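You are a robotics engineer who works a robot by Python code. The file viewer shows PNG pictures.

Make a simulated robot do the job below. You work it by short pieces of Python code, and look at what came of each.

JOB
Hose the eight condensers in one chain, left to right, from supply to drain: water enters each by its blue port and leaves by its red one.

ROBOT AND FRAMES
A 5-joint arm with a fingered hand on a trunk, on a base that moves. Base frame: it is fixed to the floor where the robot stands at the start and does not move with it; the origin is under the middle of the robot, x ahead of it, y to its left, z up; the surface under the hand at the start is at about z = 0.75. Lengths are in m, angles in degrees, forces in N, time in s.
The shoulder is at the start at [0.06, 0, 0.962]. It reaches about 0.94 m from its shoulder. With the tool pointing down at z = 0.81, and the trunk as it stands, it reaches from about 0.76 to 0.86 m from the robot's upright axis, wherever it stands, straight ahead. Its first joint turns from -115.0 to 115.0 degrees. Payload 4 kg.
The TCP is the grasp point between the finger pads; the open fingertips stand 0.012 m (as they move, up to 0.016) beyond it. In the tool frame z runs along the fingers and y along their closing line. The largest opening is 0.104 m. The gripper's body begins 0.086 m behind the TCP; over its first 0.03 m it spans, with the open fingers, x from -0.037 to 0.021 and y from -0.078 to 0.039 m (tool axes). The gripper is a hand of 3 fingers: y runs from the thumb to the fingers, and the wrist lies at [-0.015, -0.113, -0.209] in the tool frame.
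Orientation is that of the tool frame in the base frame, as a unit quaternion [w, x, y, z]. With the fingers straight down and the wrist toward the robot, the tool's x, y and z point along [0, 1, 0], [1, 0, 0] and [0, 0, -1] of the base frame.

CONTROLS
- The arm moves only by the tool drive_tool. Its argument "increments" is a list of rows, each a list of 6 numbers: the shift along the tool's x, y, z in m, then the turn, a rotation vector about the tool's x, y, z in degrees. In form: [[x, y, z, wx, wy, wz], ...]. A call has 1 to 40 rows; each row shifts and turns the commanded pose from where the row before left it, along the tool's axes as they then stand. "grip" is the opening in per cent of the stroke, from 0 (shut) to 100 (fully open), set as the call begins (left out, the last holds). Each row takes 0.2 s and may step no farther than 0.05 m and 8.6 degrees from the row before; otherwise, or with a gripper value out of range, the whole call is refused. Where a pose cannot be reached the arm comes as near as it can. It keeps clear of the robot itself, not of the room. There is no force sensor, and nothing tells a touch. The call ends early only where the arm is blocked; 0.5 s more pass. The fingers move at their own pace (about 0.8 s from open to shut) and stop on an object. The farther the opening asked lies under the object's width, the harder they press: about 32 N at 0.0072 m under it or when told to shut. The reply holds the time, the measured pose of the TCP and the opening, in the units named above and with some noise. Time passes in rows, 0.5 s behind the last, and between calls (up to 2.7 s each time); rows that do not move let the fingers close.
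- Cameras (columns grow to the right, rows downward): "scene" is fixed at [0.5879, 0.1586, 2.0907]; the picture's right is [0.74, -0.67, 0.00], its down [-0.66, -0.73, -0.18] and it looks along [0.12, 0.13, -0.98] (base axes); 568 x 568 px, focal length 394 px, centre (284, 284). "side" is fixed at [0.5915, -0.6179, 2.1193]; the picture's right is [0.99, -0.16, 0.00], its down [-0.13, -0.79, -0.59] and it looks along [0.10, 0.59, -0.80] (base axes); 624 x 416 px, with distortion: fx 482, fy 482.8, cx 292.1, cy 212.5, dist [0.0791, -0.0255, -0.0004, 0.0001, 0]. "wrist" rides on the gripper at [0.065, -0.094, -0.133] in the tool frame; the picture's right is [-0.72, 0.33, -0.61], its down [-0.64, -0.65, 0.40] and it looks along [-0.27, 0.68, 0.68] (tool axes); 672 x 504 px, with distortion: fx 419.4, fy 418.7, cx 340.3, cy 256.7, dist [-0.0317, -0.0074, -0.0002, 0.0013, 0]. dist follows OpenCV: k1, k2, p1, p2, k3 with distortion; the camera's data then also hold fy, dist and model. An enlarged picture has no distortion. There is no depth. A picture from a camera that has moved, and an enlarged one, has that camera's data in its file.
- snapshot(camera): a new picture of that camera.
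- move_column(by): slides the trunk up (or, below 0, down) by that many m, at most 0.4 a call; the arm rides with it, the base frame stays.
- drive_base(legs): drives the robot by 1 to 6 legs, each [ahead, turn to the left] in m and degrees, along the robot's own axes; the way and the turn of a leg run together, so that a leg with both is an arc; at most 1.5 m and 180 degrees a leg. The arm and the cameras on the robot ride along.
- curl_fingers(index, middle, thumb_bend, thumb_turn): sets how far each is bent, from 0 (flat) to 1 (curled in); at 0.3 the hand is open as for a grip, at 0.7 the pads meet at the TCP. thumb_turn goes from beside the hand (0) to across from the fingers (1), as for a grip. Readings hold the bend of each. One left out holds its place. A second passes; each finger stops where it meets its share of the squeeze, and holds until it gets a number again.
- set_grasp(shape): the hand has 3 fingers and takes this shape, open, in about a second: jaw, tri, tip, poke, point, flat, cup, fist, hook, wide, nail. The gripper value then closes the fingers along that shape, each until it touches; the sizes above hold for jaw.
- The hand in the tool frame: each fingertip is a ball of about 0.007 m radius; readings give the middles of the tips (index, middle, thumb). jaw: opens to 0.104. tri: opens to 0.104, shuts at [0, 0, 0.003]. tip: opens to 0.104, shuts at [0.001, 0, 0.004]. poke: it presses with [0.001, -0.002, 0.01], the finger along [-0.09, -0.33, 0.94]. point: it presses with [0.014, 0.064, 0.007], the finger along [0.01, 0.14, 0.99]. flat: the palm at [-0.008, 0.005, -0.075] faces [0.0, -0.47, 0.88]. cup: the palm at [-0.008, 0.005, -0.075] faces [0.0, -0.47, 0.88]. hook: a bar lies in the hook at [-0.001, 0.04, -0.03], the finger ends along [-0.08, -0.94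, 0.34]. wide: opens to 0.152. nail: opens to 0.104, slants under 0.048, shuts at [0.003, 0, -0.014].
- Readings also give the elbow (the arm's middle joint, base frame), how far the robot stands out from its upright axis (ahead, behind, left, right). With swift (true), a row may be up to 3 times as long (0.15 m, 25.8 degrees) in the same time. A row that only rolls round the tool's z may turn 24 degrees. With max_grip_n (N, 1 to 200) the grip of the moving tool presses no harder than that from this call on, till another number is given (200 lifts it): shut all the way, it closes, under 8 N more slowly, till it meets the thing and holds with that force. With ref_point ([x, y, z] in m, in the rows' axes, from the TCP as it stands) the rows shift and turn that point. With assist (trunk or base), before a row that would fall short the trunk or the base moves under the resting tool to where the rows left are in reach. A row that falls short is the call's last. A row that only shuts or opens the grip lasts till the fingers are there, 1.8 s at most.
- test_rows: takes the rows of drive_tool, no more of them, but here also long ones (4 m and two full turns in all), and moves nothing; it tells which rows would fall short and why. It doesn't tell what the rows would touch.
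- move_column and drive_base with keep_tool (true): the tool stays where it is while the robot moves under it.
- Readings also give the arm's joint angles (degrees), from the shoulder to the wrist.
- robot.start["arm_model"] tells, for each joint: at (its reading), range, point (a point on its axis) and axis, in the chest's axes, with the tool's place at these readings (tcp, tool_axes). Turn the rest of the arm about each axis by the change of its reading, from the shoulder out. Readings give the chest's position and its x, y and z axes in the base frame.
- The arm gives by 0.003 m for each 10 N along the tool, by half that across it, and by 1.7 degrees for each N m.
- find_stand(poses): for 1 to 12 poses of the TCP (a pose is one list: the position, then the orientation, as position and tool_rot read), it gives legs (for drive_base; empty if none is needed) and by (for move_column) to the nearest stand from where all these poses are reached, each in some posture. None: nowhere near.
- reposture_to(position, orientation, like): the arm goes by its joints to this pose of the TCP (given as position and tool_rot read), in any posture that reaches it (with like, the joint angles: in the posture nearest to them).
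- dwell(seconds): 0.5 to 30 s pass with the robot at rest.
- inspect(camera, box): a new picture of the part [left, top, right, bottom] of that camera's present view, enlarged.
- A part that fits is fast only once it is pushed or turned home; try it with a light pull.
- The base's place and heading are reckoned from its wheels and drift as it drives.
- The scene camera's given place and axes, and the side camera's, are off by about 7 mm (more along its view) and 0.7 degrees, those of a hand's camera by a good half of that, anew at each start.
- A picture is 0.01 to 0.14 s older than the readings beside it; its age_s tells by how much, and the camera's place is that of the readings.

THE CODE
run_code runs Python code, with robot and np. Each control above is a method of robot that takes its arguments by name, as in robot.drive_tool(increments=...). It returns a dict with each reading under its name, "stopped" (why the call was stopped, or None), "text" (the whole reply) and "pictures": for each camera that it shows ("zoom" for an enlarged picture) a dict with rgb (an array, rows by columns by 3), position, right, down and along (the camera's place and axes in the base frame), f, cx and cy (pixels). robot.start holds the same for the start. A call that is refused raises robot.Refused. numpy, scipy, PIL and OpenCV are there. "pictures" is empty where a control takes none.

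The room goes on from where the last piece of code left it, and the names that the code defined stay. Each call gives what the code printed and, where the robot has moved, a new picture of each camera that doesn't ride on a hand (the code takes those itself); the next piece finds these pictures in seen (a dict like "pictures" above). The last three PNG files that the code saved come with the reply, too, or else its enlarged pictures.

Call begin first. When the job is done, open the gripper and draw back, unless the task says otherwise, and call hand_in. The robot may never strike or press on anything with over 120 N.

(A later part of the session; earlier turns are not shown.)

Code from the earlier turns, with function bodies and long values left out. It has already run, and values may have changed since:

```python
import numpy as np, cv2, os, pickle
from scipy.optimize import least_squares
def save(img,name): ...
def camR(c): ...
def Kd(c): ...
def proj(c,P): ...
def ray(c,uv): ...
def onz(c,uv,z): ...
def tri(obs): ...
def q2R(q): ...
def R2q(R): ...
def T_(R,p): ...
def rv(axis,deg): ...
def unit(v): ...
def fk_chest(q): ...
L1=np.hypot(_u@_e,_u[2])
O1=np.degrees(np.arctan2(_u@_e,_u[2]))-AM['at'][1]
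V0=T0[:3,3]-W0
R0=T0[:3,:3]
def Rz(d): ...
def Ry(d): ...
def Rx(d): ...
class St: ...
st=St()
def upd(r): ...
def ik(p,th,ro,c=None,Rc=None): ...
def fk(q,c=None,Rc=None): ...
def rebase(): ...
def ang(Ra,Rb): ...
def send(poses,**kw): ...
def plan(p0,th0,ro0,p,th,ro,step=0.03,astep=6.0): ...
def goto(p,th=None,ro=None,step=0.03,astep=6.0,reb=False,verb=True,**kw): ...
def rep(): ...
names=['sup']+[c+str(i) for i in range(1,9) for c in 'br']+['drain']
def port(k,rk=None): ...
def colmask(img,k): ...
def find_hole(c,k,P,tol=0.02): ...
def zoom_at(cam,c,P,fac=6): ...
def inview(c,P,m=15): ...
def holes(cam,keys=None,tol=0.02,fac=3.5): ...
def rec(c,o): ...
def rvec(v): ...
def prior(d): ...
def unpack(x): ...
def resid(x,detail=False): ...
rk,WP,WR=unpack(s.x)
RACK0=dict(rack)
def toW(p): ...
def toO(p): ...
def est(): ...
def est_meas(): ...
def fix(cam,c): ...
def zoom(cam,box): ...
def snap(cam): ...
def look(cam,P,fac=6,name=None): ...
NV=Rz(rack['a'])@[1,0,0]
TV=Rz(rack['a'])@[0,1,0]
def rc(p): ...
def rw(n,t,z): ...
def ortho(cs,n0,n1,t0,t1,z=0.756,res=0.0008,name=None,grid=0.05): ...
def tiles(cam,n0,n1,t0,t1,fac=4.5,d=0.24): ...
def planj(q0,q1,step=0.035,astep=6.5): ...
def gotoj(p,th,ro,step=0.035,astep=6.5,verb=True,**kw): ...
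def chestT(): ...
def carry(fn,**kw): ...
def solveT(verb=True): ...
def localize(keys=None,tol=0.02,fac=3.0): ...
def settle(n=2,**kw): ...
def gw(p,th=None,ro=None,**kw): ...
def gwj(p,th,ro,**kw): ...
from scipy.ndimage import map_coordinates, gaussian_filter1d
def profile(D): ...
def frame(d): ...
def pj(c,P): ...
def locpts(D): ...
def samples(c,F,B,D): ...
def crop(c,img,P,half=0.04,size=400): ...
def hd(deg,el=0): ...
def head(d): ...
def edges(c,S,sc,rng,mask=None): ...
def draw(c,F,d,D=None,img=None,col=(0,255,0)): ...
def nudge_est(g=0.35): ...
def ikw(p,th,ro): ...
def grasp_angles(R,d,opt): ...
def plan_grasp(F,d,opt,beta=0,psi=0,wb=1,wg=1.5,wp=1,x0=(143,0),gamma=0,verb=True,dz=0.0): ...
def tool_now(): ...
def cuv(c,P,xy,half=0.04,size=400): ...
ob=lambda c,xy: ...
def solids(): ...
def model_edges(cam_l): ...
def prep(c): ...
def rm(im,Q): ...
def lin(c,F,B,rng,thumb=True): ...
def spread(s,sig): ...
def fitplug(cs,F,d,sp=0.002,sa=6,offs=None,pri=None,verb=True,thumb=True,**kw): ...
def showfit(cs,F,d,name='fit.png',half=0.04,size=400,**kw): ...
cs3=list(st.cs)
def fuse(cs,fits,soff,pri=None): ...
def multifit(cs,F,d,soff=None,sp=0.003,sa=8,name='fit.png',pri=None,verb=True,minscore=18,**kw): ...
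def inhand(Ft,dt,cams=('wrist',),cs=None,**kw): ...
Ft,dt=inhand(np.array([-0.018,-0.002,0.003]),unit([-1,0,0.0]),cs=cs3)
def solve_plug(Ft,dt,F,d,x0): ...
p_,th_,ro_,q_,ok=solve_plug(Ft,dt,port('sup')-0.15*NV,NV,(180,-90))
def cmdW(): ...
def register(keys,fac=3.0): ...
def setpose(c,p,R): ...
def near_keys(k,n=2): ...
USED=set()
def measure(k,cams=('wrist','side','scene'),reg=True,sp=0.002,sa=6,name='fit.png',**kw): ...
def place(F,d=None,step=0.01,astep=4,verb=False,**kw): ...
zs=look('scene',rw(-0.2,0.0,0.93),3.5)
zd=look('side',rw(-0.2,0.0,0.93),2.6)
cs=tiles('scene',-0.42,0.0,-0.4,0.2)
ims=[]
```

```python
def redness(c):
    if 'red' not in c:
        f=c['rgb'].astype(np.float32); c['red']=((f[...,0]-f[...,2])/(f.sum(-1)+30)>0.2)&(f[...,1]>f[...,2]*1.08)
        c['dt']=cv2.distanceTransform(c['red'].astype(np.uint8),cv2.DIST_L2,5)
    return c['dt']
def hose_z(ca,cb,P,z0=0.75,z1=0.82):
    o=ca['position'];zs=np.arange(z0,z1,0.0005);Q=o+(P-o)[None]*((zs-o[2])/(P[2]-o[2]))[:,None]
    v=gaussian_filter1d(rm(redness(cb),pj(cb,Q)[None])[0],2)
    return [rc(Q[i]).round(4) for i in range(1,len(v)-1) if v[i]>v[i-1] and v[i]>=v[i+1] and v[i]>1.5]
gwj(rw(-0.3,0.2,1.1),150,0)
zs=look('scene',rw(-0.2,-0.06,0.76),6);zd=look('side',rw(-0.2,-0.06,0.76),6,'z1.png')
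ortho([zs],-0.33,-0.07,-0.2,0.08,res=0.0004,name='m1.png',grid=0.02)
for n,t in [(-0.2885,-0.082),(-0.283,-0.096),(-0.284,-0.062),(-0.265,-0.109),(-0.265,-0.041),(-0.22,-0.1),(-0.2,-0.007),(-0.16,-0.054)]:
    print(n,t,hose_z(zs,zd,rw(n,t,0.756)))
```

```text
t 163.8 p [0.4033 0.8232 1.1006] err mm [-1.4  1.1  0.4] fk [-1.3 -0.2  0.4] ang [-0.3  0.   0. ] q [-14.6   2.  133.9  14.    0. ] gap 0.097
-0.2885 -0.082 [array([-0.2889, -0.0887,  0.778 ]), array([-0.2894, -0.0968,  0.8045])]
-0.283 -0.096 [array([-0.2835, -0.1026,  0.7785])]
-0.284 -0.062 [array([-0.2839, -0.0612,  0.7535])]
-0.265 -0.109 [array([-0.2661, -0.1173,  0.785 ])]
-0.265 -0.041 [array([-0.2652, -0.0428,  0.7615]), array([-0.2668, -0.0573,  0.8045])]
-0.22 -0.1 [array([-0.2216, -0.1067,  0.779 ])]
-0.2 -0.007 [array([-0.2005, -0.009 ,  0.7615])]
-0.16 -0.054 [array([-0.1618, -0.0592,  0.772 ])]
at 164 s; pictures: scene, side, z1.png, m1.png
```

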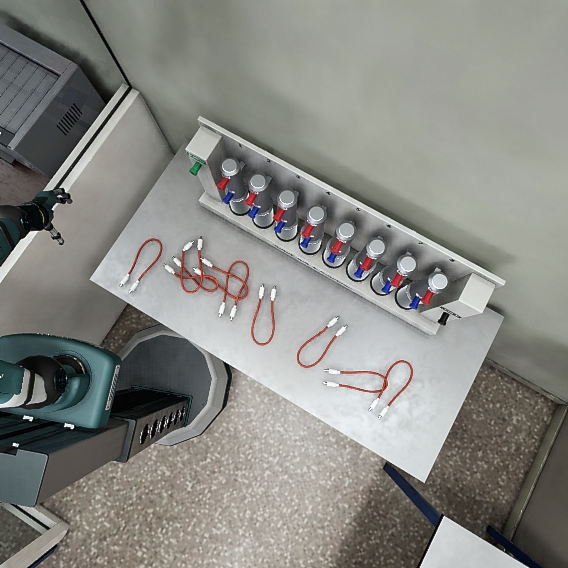

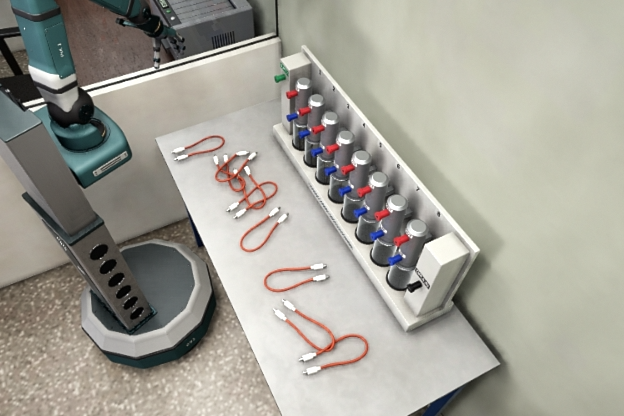

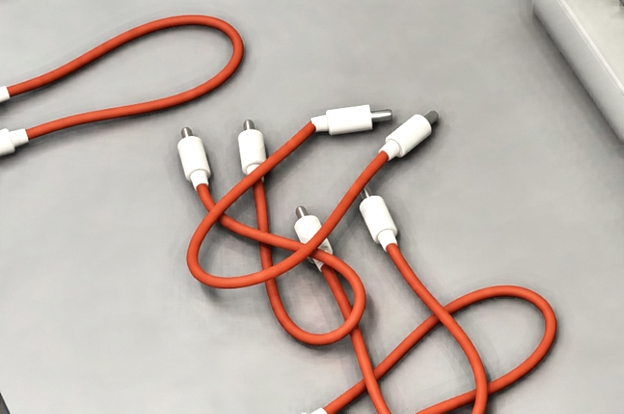

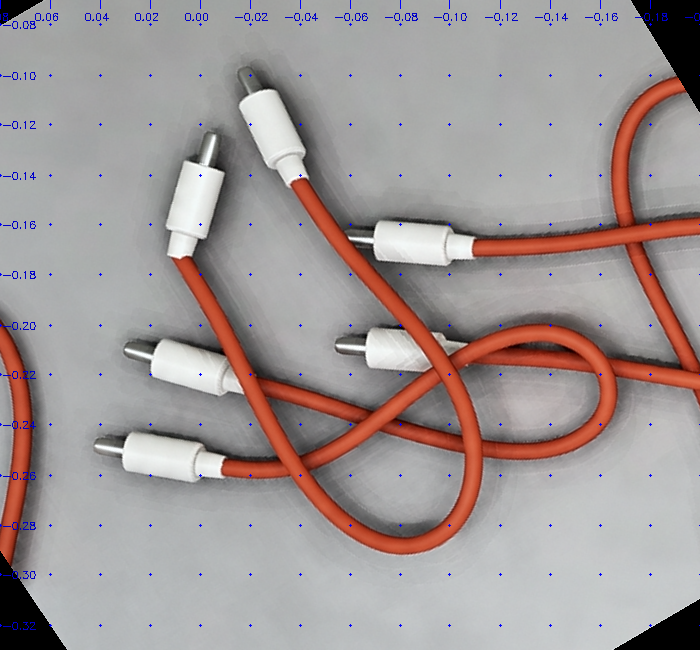

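```python
upd(robot.set_grasp(shape='tri'))
gwj(rw(-0.27,-0.088,0.90),143,0,grip=28,max_grip_n=12)
gw(rw(-0.292,-0.088,0.82),143,0);settle();nudge_est()
gw(rw(-0.292,-0.088,0.768),step=0.008)
settle(1,grip=0);settle(3);rep()
look('side',toW(st.cp),7,'z1.png')
gw(rw(-0.24,-0.05,0.88),step=0.012)
gw(rw(-0.17,-0.02,1.01),step=0.015);settle(4)
look('side',rw(-0.17,-0.02,0.88),3.2,'z2.png');
```

```text
Traceback (most recent call last):
  File "code31", line 3, in <module>
    gwj(rw(-0.27,-0.088,0.90),143,0,grip=28,max_grip_n=12)
    ~~~^^^^^^^^^^^^^^^^^^^^^^^^^^^^^^^^^^^^^^^^^^^^^^^^^^^
  File "code16", line 25, in gwj
    def gwj(p,th,ro,**kw): return gotoj(toO(p),th,ro,**kw)
                                  ~~~~~^^^^^^^^^^^^^^^^^^^
  File "code13", line 10, in gotoj
    if not ok: raise ValueError(f'unreachable {q1}')
               ^^^^^^^^^^^^^^^^^^^^^^^^^^^^^^^^^^^^^
ValueError: unreachable [ 29.1707  35.9494   0.     147.0788   0.     -40.0282   0.    ]
at 167 s; pictures: scene, side
```

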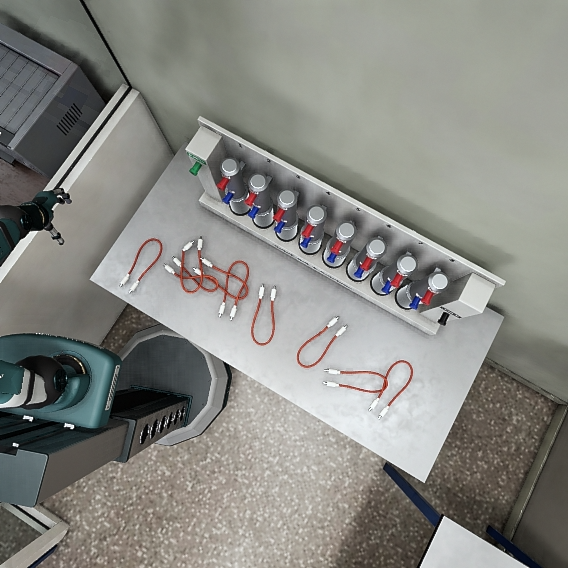

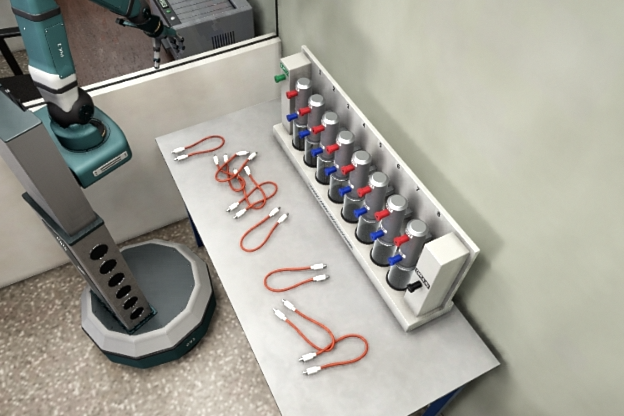

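```python
gwj(rw(-0.22,-0.088,0.92),152,0,grip=28,max_grip_n=12)
gw(rw(-0.292,-0.088,0.82),150,0);settle();nudge_est()
gw(rw(-0.292,-0.088,0.769),step=0.008)
settle(1,grip=0);settle(3);rep()
look('side',toW(st.cp),7,'z1.png')
gw(rw(-0.24,-0.05,0.88),step=0.012)
gw(rw(-0.17,-0.02,1.01),step=0.015);settle(4)
look('side',rw(-0.17,-0.02,0.88),3.2,'z2.png');
```

```text
t 170.3 p [0.5653 0.5679 0.9217] err mm [-0.2 -2.2  1.5] fk [ 0.2 -1.7  0.9] ang [-0.   0.1  0.2] q [ 28.3  31.9 134.4 -14.4  -0.1] gap 0.0291
t 171.8 p [0.4961 0.5473 0.8211] err mm [-0.6 -1.8  0.9] fk [ 0.1 -0.4  1. ] ang [-0.2 -0.  -0. ] q [ 29.8  51.  140.7 -41.9  -0.1] gap 0.0291
t 174.7 p [0.4954 0.5481 0.7694] err mm [-1.3 -1.   0.2] fk [-0.1 -0.5 -0.3] ang [-0.2 -0.   0.1] q [ 29.8  61.7 134.8 -46.7  -0.1] gap 0.0291
t 177.2 p [0.4955 0.548  0.7694] err mm [-1.2 -1.1  0.2] fk [-1.1 -0.6 -0.4] ang [-0.2 -0.   0.1] q [ 29.8  61.7 134.9 -46.7  -0.1] gap 0.0003
t 180.1 p [0.534  0.6003 0.8806] err mm [-1.3 -0.3  0.4] fk [-1.3 -0.2  1.3] ang [-0.2  0.1  0. ] q [ 22.9  38.7 137.9 -26.9   0.1] gap 0.0003
t 182.8 p [0.5909 0.6503 1.0091] err mm [-2.5  0.5 -1.1] fk [-1.4  0.2  0.7] ang [-0.4  0.1 -0.1] q [ 18.7  20.8 128.3   0.4   0.1] gap 0.0003
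at 184 s; pictures: scene, side, z1.png, z2.png
```

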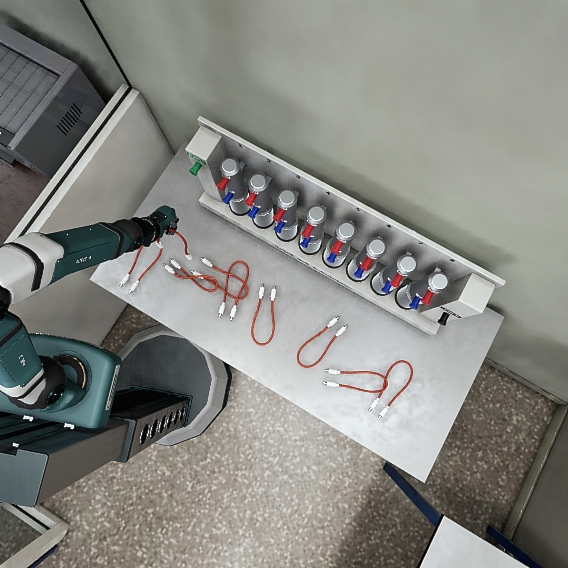

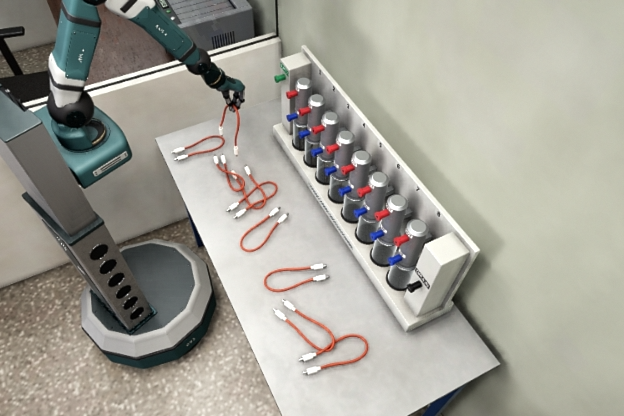

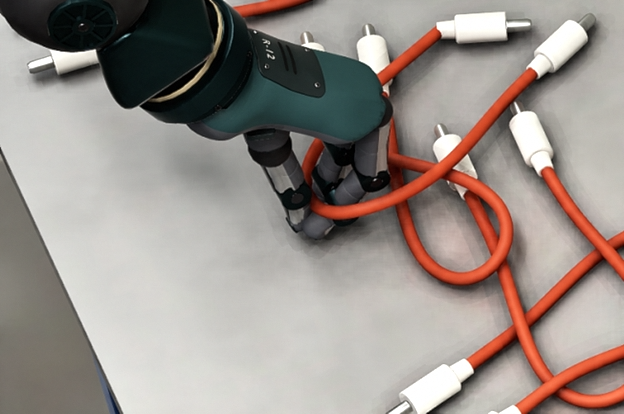

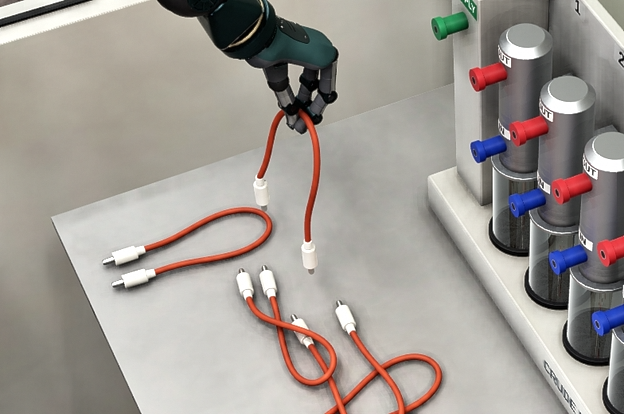

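```python
gw(rw(-0.115,0.10,1.01),180,-75,astep=4,step=0.015);settle(5)
zs=look('scene',rw(-0.11,0.1,0.85),4.5,'z1.png');zd=look('side',rw(-0.11,0.1,0.88),3.5,'z2.png')
```

```text
t 188.4 p [0.6088 0.7805 1.0099] err mm [-2.1 -0.1 -0.3] fk [-0.8 -0.3  0.5] ang [0.  0.1 0.1] q [  1.1  42.4  86.2  51.4 -74.8] gap 0.0003
at 190 s; pictures: scene, side, z1.png, z2.png
```

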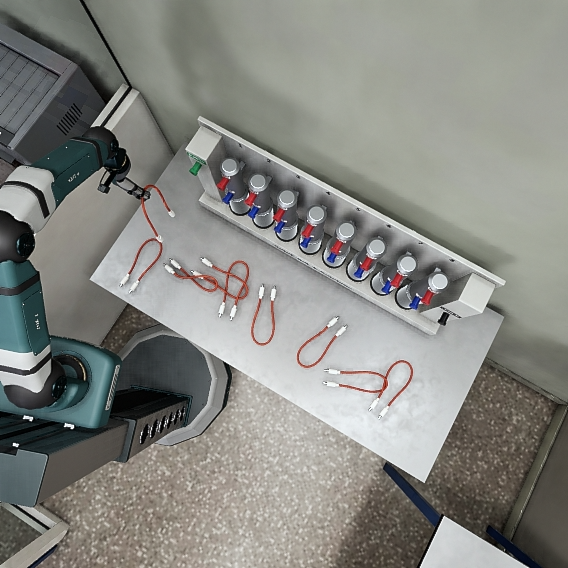

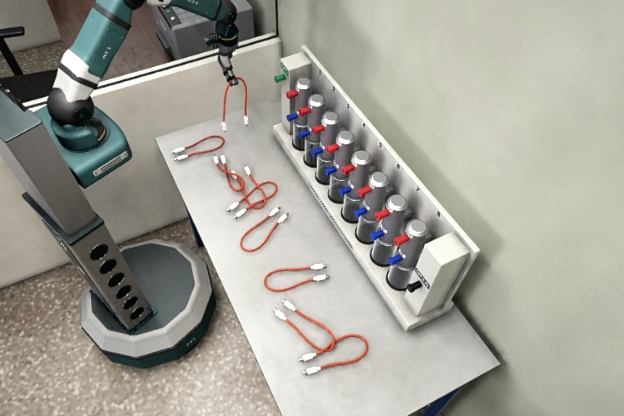

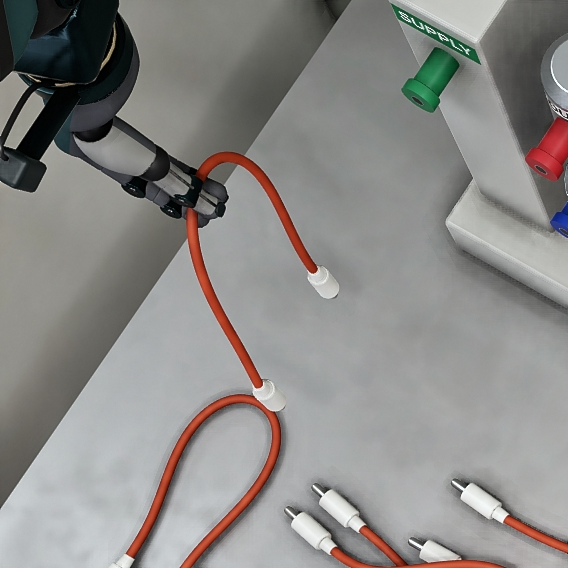

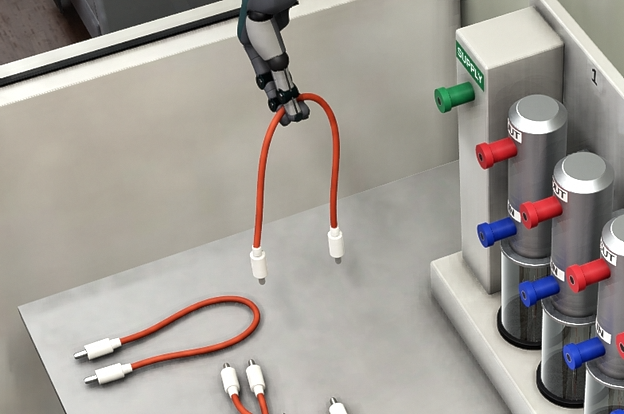

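```python
a=rc(tri([(zs,(323,281)),(zd,(336,243))])[0]);b=rc(tri([(zs,(269,395)),(zd,(259,264))])[0]);print(a,b)
ztouch=1.01-(max(a[2],b[2])-0.028-0.75); print(ztouch)
n0=-0.115+(-0.108-(a[0]+b[0])/2)
gw(rw(n0,0.10,ztouch+0.03),step=0.015)
Rr=ztouch-0.775
pts=[rw(n0,0.09,ztouch)]+[rw(n0,0.09-0.2*np.sin(u),0.79+(ztouch-0.79)*np.cos(u)) for u in np.linspace(0.2,np.pi/2,8)]
def path(pts,th=None,ro=None,step=0.012,astep=4,**kw):
    out=[];p0,t0,r0=st.cp,st.cth,st.cro
    for w in pts:
        if isinstance(w,tuple): p,t1,r1=w
        else: p,t1,r1=w,t0,r0
        out+=plan(p0,t0,r0,toO(p),t1,r1,step,astep);p0,t0,r0=toO(p),t1,r1
    ok=send(out,**kw)
    if ok: st.cth,st.cro=t0,r0
    return ok
path(pts,step=0.015);rep()
look('side',rw(-0.11,0.0,0.78),4,'z1.png');
```

```text
[-0.0919  0.0842  0.8331] [-0.1898  0.0531  0.8705]
0.9174922278832468
t 191.0 p [0.6402 0.7893 0.9477] err mm [-2.1 -1.   0. ] fk [-0.8 -0.8  1.2] ang [-0.  -0.2 -0. ] q [  2.2  53.1  77.5  49.2 -75.2] gap 0.0003
t 196.3 p [0.7028 0.5907 0.7903] err mm [-1.   1.2  0.1] fk [-0.7  0.8  0.9] ang [ 0.1 -0.   0.3] q [ 23.6  70.6  73.1  36.2 -74.9] gap 0.0003
at 197 s; pictures: scene, side, z1.png
```

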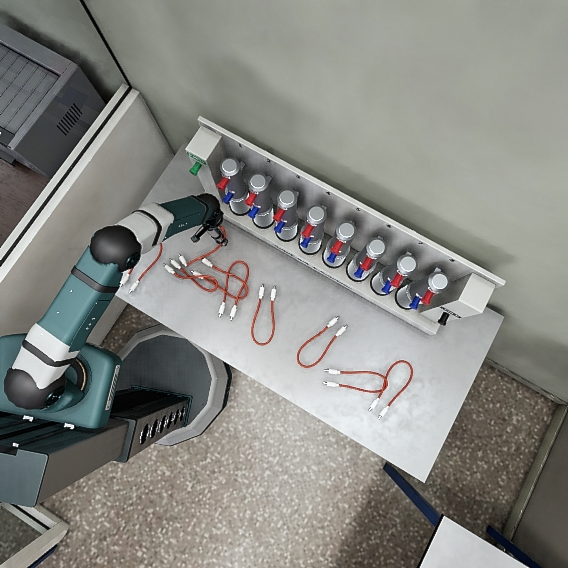

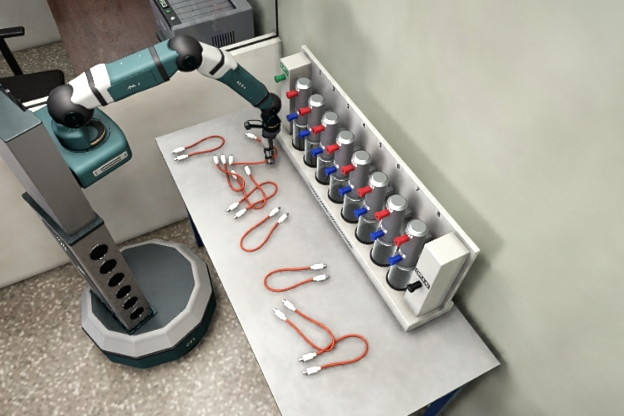

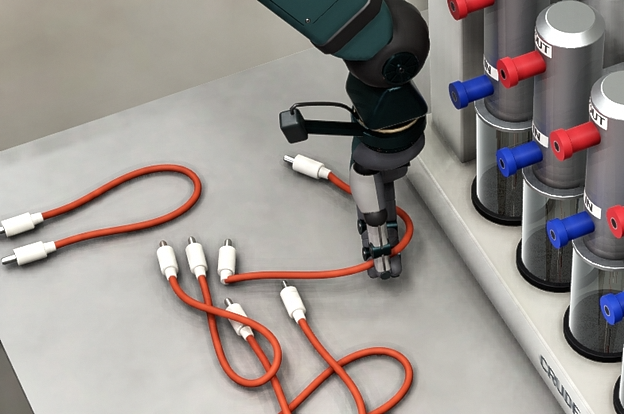

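```python
AX=R0[2].copy(); WT=-R0.T@V0
SPH=[('wrist',WT,0.044),('housing',WT+0.05*AX,0.047),('ring',WT+0.088*AX,0.038),('heel',WT+0.125*AX,0.028),
 ('camera',WP-0.012*WR[:,2],0.021),('bracket',(WP+WT+0.07*AX)/2,0.014),
 ('palm1',np.array([-0.008,-0.02,-0.10]),0.028),('palm2',np.array([-0.006,0.012,-0.092]),0.026),
 ('thumbbase',np.array([0.006,-0.045,-0.078]),0.018),('thumb1',np.array([0.002,-0.036,-0.05]),0.011),('thumb2',np.array([0,-0.026,-0.022]),0.010),
 ('f1',np.array([0.011,0.038,-0.055]),0.011),('f2',np.array([-0.014,0.038,-0.055]),0.011),('f3',np.array([0.010,0.042,-0.028]),0.010),('f4',np.array([-0.012,0.042,-0.028]),0.010)]
PT={k:rc(port(k,RACK0)) for k in names}
def dbox(P,lo,hi): return np.linalg.norm(np.maximum(0,np.maximum(np.array(lo)-P,P-np.array(hi))),axis=1)
def dist_env(P):
    o={'table':dbox(P,[-0.424,-1.06,0.64],[0.18,0.235,0.75]),'plate':dbox(P,[0,-0.885,0.7],[0.13,0.06,0.797]),'panel':dbox(P,[0.118,-0.885,0.7],[0.2,0.06,1.118]),
       'supbox':dbox(P,[0.031,-0.037,0.7],[0.12,0.035,1.107]),'drainbox':dbox(P,[0.031,-0.865,0.7],[0.12,-0.79,1.107]),'partition':dbox(P,[-2,0.375,0],[1,0.5,1.45]),'wall':dbox(P,[0.22,-2,0],[1,2,3]),
       'desk':dbox(P,[-1.6,-2,0],[-0.47,-1.14,0.8])}
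    i=np.clip(np.round(-P[:,1]/0.092),1,8);o['condenser']=np.hypot(np.maximum(0,np.hypot(P[:,0]-0.058,P[:,1]+0.092*i)-0.03),np.maximum(0,P[:,2]-1.089))
    for k,c in PT.items():
        r=np.hypot(P[:,1]-c[1],P[:,2]-c[2]);dd=np.hypot(np.maximum(0,r-0.012),np.maximum(0,np.maximum(-P[:,0],P[:,0]-0.03)))
        if k in USED: dd=np.minimum(dd,np.hypot(np.maximum(0,r-0.008),np.maximum(0,np.maximum(-0.04-P[:,0],P[:,0]))))
        o[k]=dd
    return o
def clearance(p,R,q=None):
    """p,R in the world frame"""
    nm=[s[0] for s in SPH];C=[p+R@s[1] for s in SPH];r=[s[2] for s in SPH]
    if q is not None:
        a=np.radians(q[1]+O1);el=toW(st.c+st.Rc@(np.array([0.06,0,0])+Rz(-q[0])@[L1*np.sin(a),0,L1*np.cos(a)]))
        for u in (0.2,0.4,0.6,0.8,1): nm.append('forearm');C.append(C[0]+(el-C[0])*u);r.append(0.043+0.015*u)
    C=np.array(C)-RACK0['o'];P=np.c_[C@NV,C@TV,C[:,2]];best=(9,'','')
    for k,v in dist_env(P).items():
        v=v-np.array(r);i=v.argmin()
        if v[i]<best[0]: best=(round(float(v[i]),4),nm[i],k)
    return best
def pose_params(p,R):
    a=st.Rc.T@R@AX;w=st.Rc.T@(p+R@WT-st.c)-[0.06,0,0];az=np.degrees(np.arctan2(w[1],w[0]));a2=Rz(-az)@a
    th=np.degrees(np.arctan2(a2[0],a2[2]))%360;M=Ry(-th)@Rz(-az)@st.Rc.T@R@R0.T
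    return th,np.degrees(np.arctan2(M[1,0],M[0,0]))
_send0=send
st.margin=0.006
def send(poses,**kw):
    c0=clearance(*cmdW())[0];worst=(9,)
    for p,R in poses:
        c=clearance(toW(p),st.T[:3,:3]@R,ik(p,*pose_params(p,R))[1]);worst=min(worst,c)
    st.worst=worst
    if worst[0]<st.margin and worst[0]<c0-0.0005: raise ValueError(f'too close {worst}')
    return _send0(poses,**kw)
print(clearance(*cmdW(),st.q),pose_params(st.cp,st.cR),st.cth,st.cro)
p=rc(toW(st.cp))
gw(rw(p[0]-0.012,p[1],0.795));settle(3,grip=45);settle(2)
gw(rw(p[0]-0.03,p[1]+0.03,0.90),175,-65,step=0.012)
gw(rw(-0.2,-0.45,1.02),150,0)
zs=look('scene',rw(-0.12,0.0,0.76),5);zd=look('side',rw(-0.12,0.0,0.76),5,'z1.png')
ortho([zs],-0.3,0.03,-0.2,0.16,res=0.0005,name='m1.png',grid=0.02);
```

```text
(0.0119, 'housing', 'b1') (np.float64(179.98688195856076), np.float64(-74.99189762008251)) 180 -75
t 197.2 p [0.6923 0.5862 0.797 ] err mm [-0.   0.3  1.8] fk [0.2 0.8 2.3] ang [-0.2 -0.4  0.1] q [ 23.7  68.2  77.3  34.2 -75.1] gap 0.0003
t 201.8 p [0.6662 0.608  0.9009] err mm [-0.1 -1.4  0.7] fk [ 0.6 -0.8  0.3] ang [-0.1 -0.   0.1] q [ 21.2  50.3  93.3  31.3 -64.9] gap 0.0446
t 206.2 p [0.6913 0.2294 1.0194] err mm [ 0.7 -0.5 -0.8] fk [ 0.1  0.  -0.9] ang [-0.2  0.1  0.1] q [ 64.9  35.3 100.4  14.1   0.3] gap 0.0458
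at 206 s; pictures: scene, side, z1.png, m1.png
```

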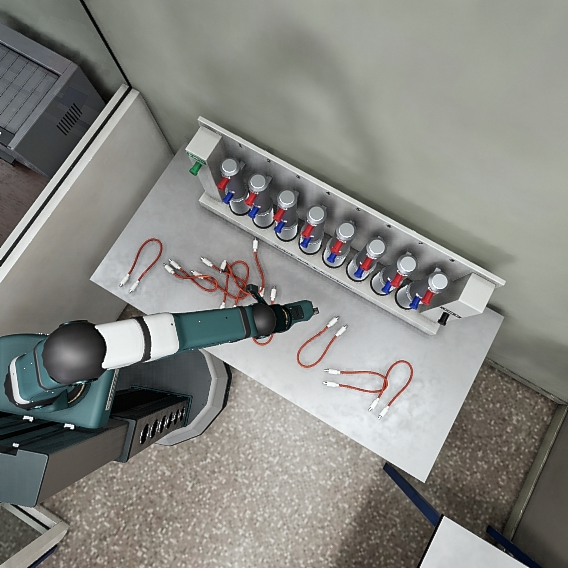

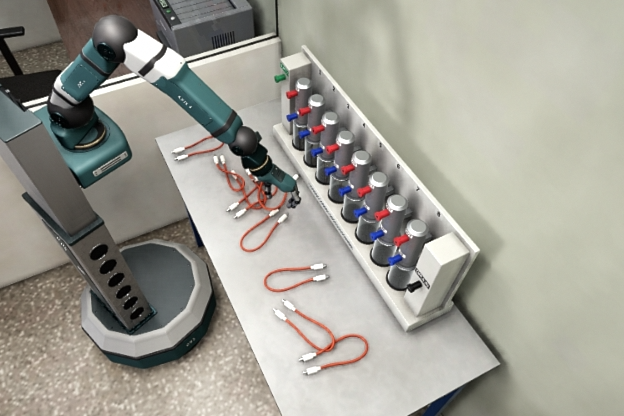

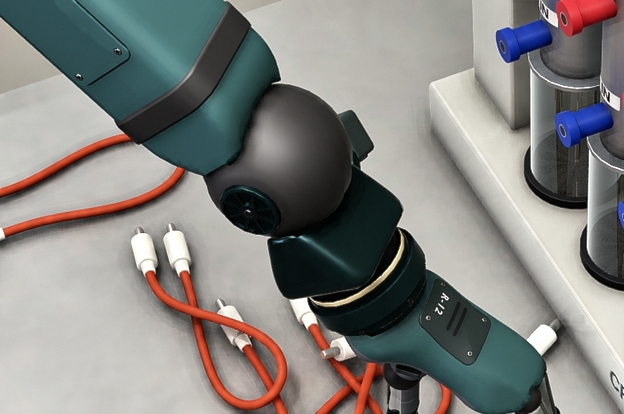

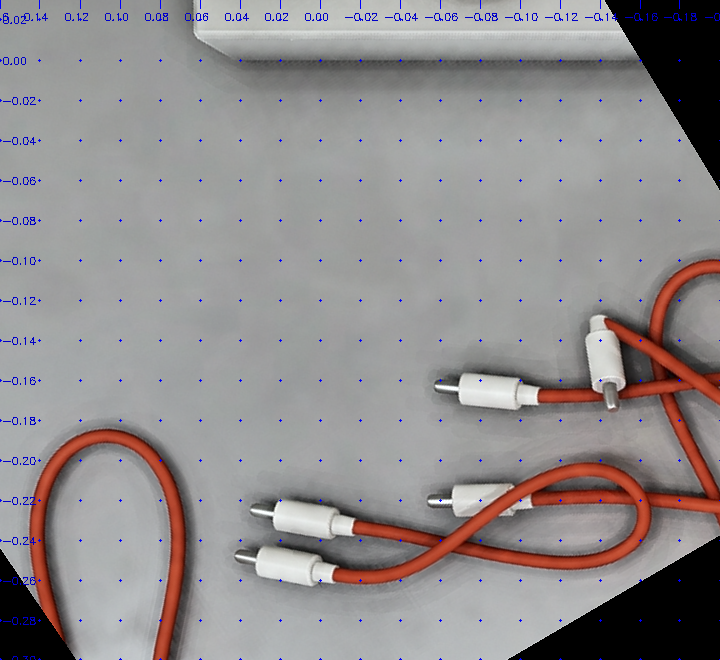

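```python
w=snap('wrist');save(w['rgb'],'w.png')
```

```text
at 206 s; pictures: w.png
```

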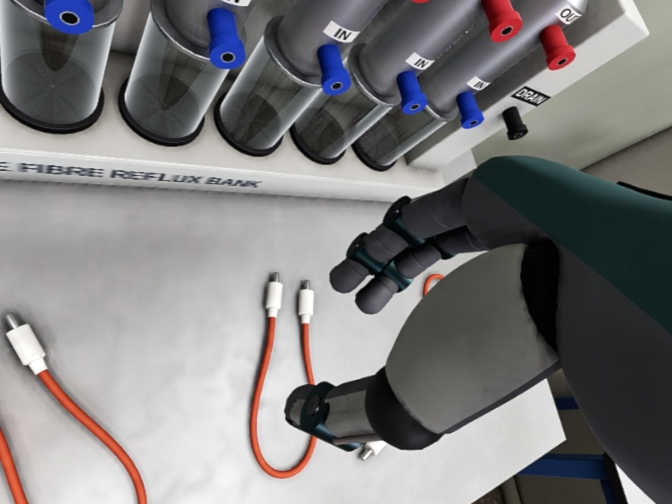

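```python
look('side',rw(-0.2,-0.35,0.9),4,'z1.png');look('scene',rw(-0.2,-0.3,0.8),4,'z2.png');
```

```text
at 206 s; pictures: z1.png, z2.png
```

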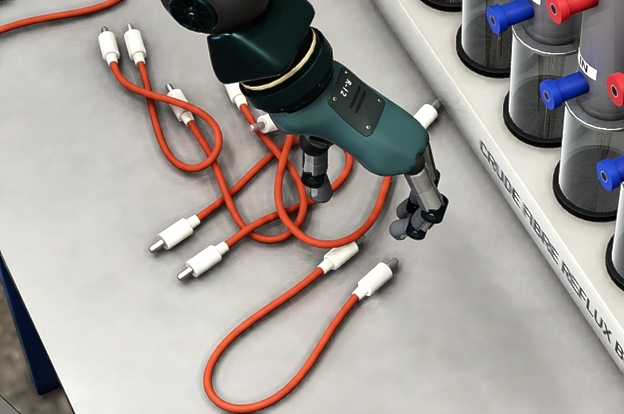

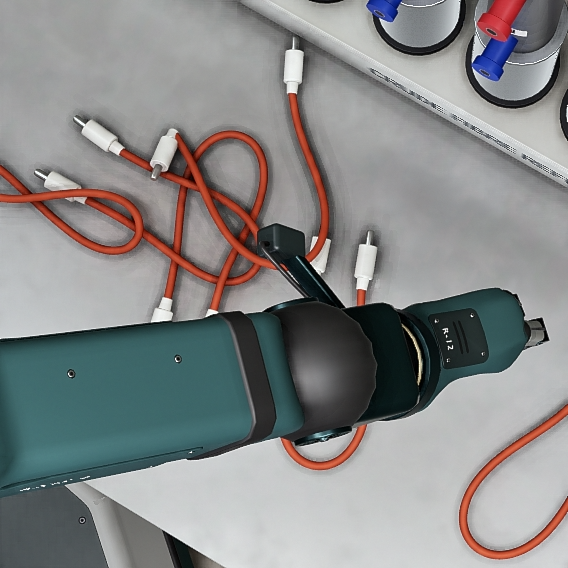

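```python
def tablepri(C,d): return ((C[:,2]-0.758)/0.0007)**2*0.5+(d[:,2]/0.03)**2*0.5
def find_plug(n,t,h,cams=('scene','side'),flat=True,sp=0.003,sa=8,name='fit.png',z=0.758,el=0):
    F=rw(n,t,z);d=hd(h,el);cs=[look(c,F-0.012*d,3.2 if c=='wrist' else 7) for c in cams]
    so=[0.0007 if c=='wrist' else 0.0007 for c in cams]
    fits=[];
    F,d=multifit(cs,F,d,so,sp,sa,name,pri=(lambda C,d:[(C[2]-0.758)/0.0005,d[2]/0.02]) if flat else None)
    print('plug',rc(F),head(d));return F,d
gw(rw(-0.17,0.09,0.90),146,0,grip=40);settle();nudge_est()
gw(rw(-0.21,0.0,0.86),143,0);settle();nudge_est()
Fu,du=find_plug(-0.227,0.021,82,('wrist',),name='fit.png')
Fl,dl=find_plug(-0.250,0.029,80,('wrist',),name='fit2.png')
print(st.tips)
```

```text
t 210.4 p [0.5622 0.7542 0.8993] err mm [ 1.  -0.8 -0.9] fk [ 0.3 -0.2 -1.3] ang [-0.2  0.1  0.1] q [  5.5  40.5 124.6 -19.3   0.1] gap 0.0408
t 212.1 p [0.5474 0.6578 0.8599] err mm [-1.9  0.6 -0.3] fk [-0.8  0.5  0. ] ang [-0.3 -0.1 -0.2] q [ 15.8  45.6 134.3 -37.2   0. ] gap 0.0408
  wrist score 106 off 0.0 mm depth 0.0 mm, in-view angle -0.0
plug [-0.2266  0.0191  0.758 ] (np.float64(80.1), np.float64(0.1))
  wrist score 121 off 0.2 mm depth -3.3 mm, in-view angle 0.0
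plug [-0.25    0.0271  0.7582] (np.float64(80.4), np.float64(-0.3))
[[ 0.0077  0.0281  0.0035]
 [-0.0082  0.0284  0.0045]
 [-0.0002 -0.0289  0.0031]]
at 213 s; pictures: scene, side, fit.png, fit2.png
```

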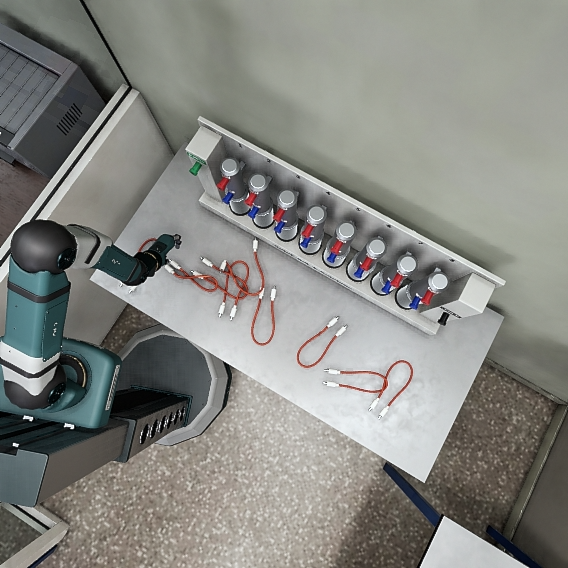

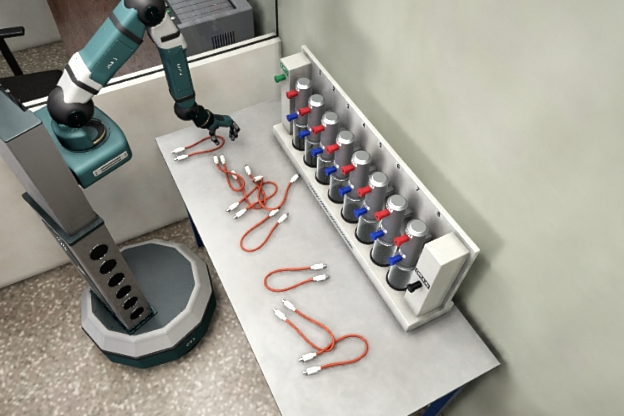

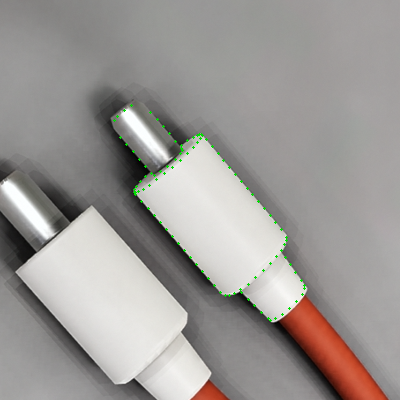

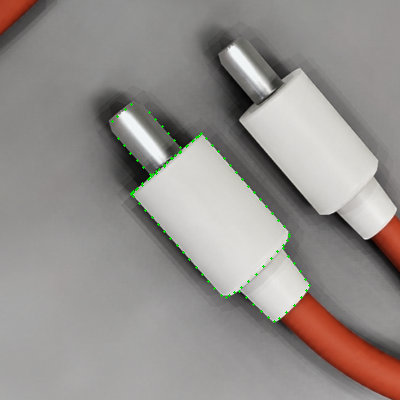

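```python
def at_point(Pw,pt,th,ro):
    p=np.array(Pw,float)
    for i in range(4): p=Pw-ikw(p,th,ro)[0]@pt
    return p
tt=np.array([0,-0.0287,0.0033])
gw(at_point(rw(-0.2352,0.0325,0.79),tt,140,0),140,0);settle();nudge_est()
gw(at_point(rw(-0.2352,0.0325,0.7595),tt,140,0),step=0.005)
look('wrist',rw(-0.2352,0.02,0.7595),2.5,'z1.png')
gw(at_point(rw(-0.213,0.026,0.7595),tt,140,0),step=0.004)
gw(rw(-0.20,0.01,0.85),143,0,step=0.01);settle();nudge_est()
look('wrist',rw(-0.225,0.0,0.7595),2.2,'z2.png');
```

```text
t 213.7 p [0.54   0.6916 0.7958] err mm [-1.3 -1.9  0.8] fk [-0.2 -1.8  0.9] ang [-0.3 -0.1  0.2] q [ 11.2  59.2 127.9 -47.5  -0.1] gap 0.0408
t 216.0 p [0.5417 0.6929 0.7654] err mm [ 0.4 -0.6  0.9] fk [0.8 0.6 0.9] ang [-0.4  0.1  0. ] q [ 11.   64.7 124.  -49.    0.1] gap 0.0408
t 217.6 p [0.5647 0.6919 0.7658] err mm [ 0.  -1.3  1.3] fk [ 0.9 -0.1  1. ] ang [-0.4 -0.1 -0.1] q [ 12.4  64.6 120.8 -45.7  -0.3] gap 0.0408
t 219.9 p [0.5565 0.6697 0.8512] err mm [ 0.5 -0.   1. ] fk [ 0.6 -0.4  1.2] ang [-0.4  0.3  0.3] q [ 14.8  47.6 131.5 -36.4   0.3] gap 0.0408
at 220 s; pictures: scene, side, z1.png, z2.png
```

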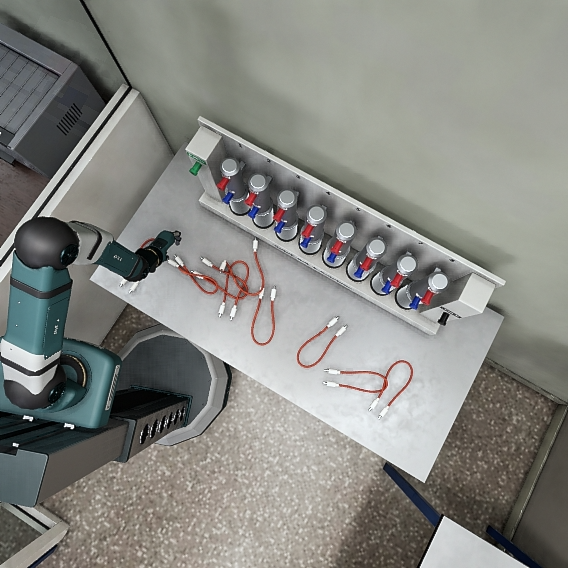

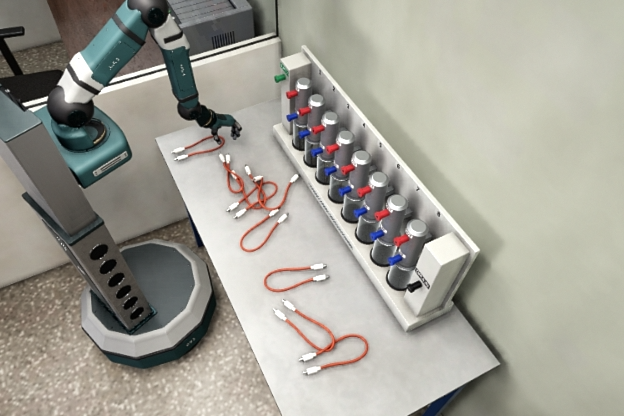

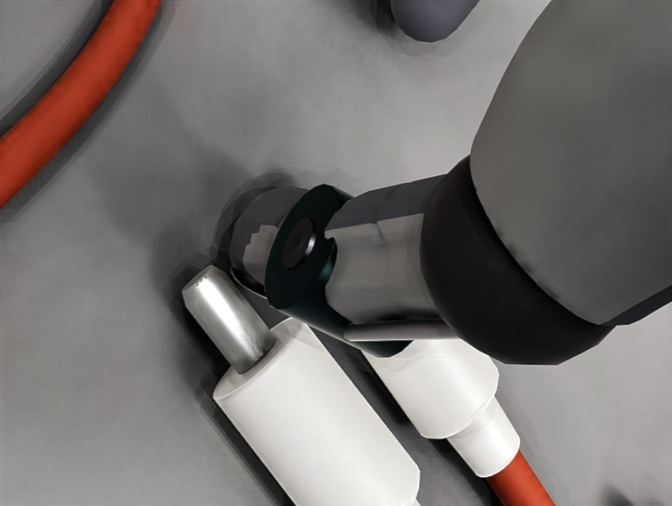

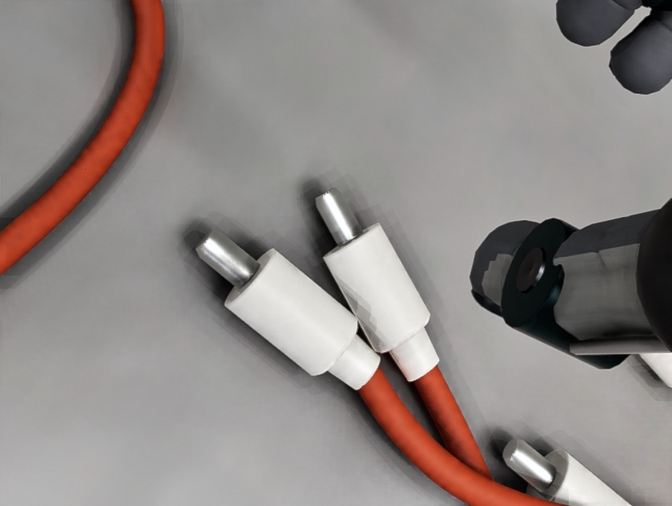

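```python
def survey(n0,n1,t0,t1,res=0.0005,name='m1.png',heights=True,side='z1.png',fac=5.5):
    cs=tiles('scene',n0,n1,t0,t1,fac,0.2);cd=tiles('side',n0,n1,t0,t1,fac,0.2)
    a=ortho(cs,n0,n1,t0,t1,res=res,name=None,grid=0.02 if res<0.0006 else 0.05);st.sv=(cs,cd)
    save(a,name)
    if side: look('side',rw((n0+n1)/2,(t0+t1)/2,0.76),max(2.0,min(7,1.9/max(n1-n0,t1-t0))),side)
def hz(n,t,z1=0.81):
    cs,cd=st.sv;P=rw(n,t,0.756)
    def best(L): 
        L=[c for c in L[1:] if inview(c,P,30)];return L[0] if L else None
    return hose_z(best(cs),best(cd),P,0.75,z1)
gwj(rw(-0.3,0.17,1.1),152,0)
survey(-0.34,0.0,-0.38,0.08)
```

```text
t 223.6 p [0.4116 0.7942 1.0996] err mm [-1.9  0.8 -0.6] fk [-1.5  0.6 -1.8] ang [-0.2  0.2  0.1] q [-11.1   0.5 135.5  15.9   0.4] gap 0.0408
at 224 s; pictures: scene, side, m1.png, z1.png
```

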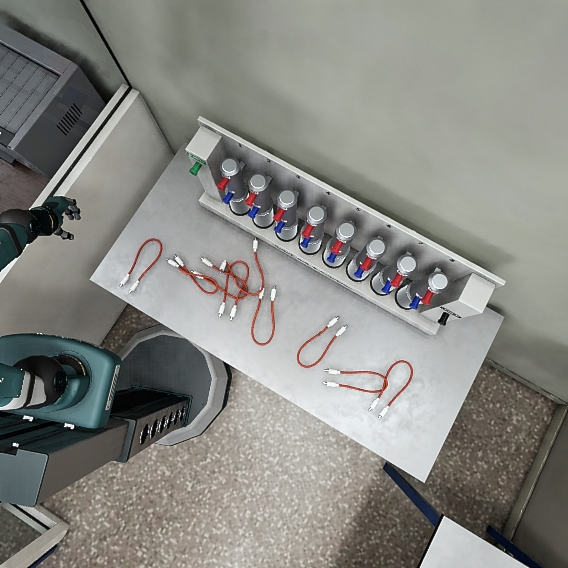

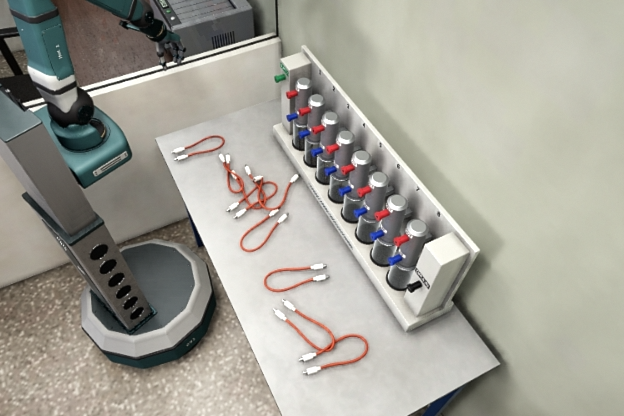

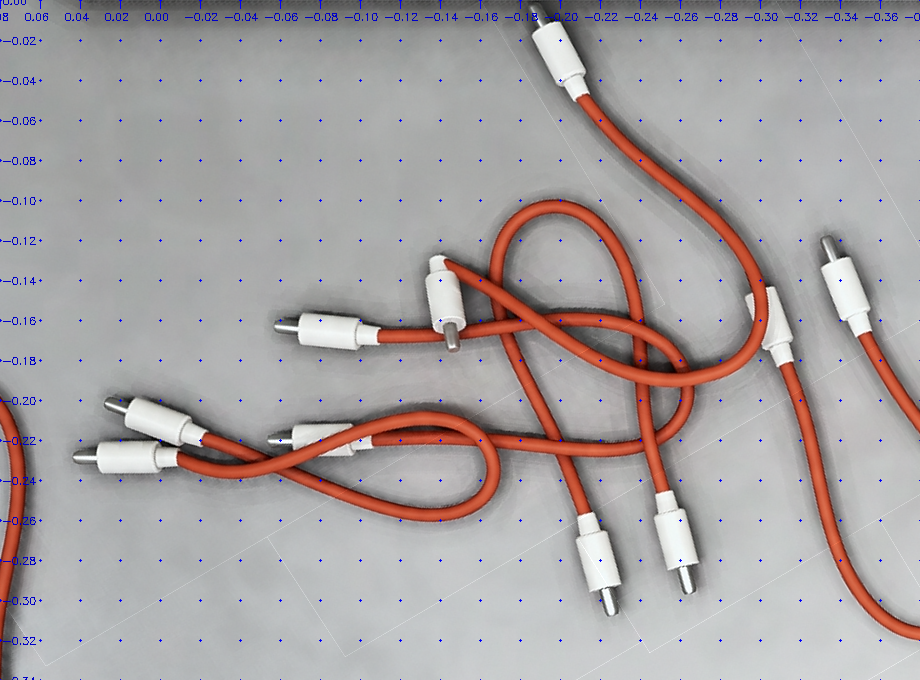

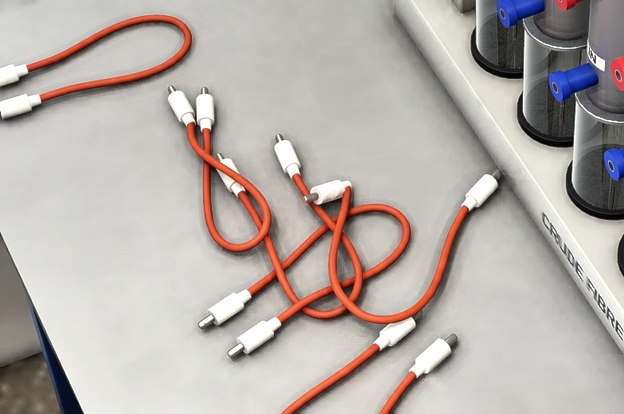

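```python
for n,t in [(-0.209,-0.125),(-0.214,-0.10),(-0.225,-0.08),(-0.215,-0.155),(-0.235,-0.166),(-0.253,-0.155),(-0.257,-0.135),(-0.252,-0.10)]: print('H3',n,t,hz(n,t))
for n,t in [(-0.19,-0.255),(-0.186,-0.275),(-0.175,-0.293),(-0.155,-0.301),(-0.125,-0.292),(-0.10,-0.267),(-0.08,-0.242),(-0.178,-0.22),(-0.145,-0.165)]: print('H1',n,t,hz(n,t))
```

```text
H3 -0.209 -0.125 [array([-0.2101, -0.129 ,  0.7705])]
H3 -0.214 -0.1 [array([-0.2149, -0.1036,  0.7685])]
H3 -0.225 -0.08 [array([-0.2262, -0.0857,  0.7745])]
H3 -0.215 -0.155 [array([-0.2162, -0.1591,  0.7725]), array([-0.2174, -0.163 ,  0.788 ]), array([-0.2188, -0.1678,  0.807 ])]
H3 -0.235 -0.166 [array([-0.2354, -0.1677,  0.763 ])]
H3 -0.253 -0.155 [array([-0.253 , -0.1551,  0.7565])]
H3 -0.257 -0.135 [array([-0.2569, -0.1341,  0.7525])]
H3 -0.252 -0.1 [array([-0.2526, -0.1041,  0.77  ])]
H1 -0.19 -0.255 [array([-0.1919, -0.2585,  0.776 ]), array([-0.1929, -0.2604,  0.787 ]), array([-0.1944, -0.2632,  0.803 ])]
H1 -0.186 -0.275 [array([-0.1877, -0.2779,  0.774 ]), array([-0.189 , -0.28  ,  0.7875])]
H1 -0.175 -0.293 [array([-0.1768, -0.2955,  0.773 ])]
H1 -0.155 -0.301 [array([-0.157 , -0.3033,  0.7725])]
H1 -0.125 -0.292 [array([-0.127 , -0.2941,  0.77  ])]
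H1 -0.1 -0.267 [array([-0.1013, -0.2683,  0.764 ])]
H1 -0.08 -0.242 [array([-0.081 , -0.243 ,  0.7615])]
H1 -0.178 -0.22 [array([-0.1814, -0.2267,  0.7895])]
H1 -0.145 -0.165 [array([-0.145, -0.165,  0.756])]
at 224 s; pictures: none, as the robot has not moved
```

```python
gwj(rw(-0.14,-0.27,0.90),143,0,grip=28,max_grip_n=12)
gw(rw(-0.117,-0.284,0.81),143,0);settle();nudge_est()
gw(rw(-0.117,-0.284,0.7635),step=0.008)
settle(1,grip=0);settle(3);rep()
look('side',toW(st.cp),7,'z1.png')
gw(rw(-0.13,-0.25,0.85),step=0.012)
look('side',rw(-0.13,-0.22,0.82),4,'z2.png');
```

```text
t 228.4 p [0.6932 0.4183 0.8992] err mm [-2.  -1.2 -1. ] fk [-1.2 -0.  -0.7] ang [-0.2  0.1  0.2] q [ 46.4  44.6 115.2 -17.    0.2] gap 0.031
t 229.7 p [0.7209 0.4127 0.8111] err mm [-0.5 -0.2  0.9] fk [-1.3  1.1  0.2] ang [-0.1  0.  -0. ] q [ 46.5  60.2 103.3 -20.5   0.1] gap 0.031
t 231.9 p [0.7209 0.4123 0.7645] err mm [-0.5 -0.6  0.8] fk [ 0.2 -0.2  0.7] ang [-0.2 -0.1  0.2] q [ 46.6  67.5  98.4 -23.1   0. ] gap 0.031
t 234.6 p [0.7209 0.4126 0.7642] err mm [-0.5 -0.3  0.5] fk [ 0.1 -0.1  0.7] ang [-0.2 -0.1  0.2] q [ 46.6  67.5  98.4 -23.1   0. ] gap 0.0
t 236.9 p [0.6984 0.44   0.8497] err mm [-0.6 -1.6 -0.5] fk [-0.5 -1.1  0.7] ang [-0.2  0.1  0.1] q [ 44.1  52.3 111.9 -21.5   0.2] gap 0.0
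at 237 s; pictures: scene, side, z1.png, z2.png
```

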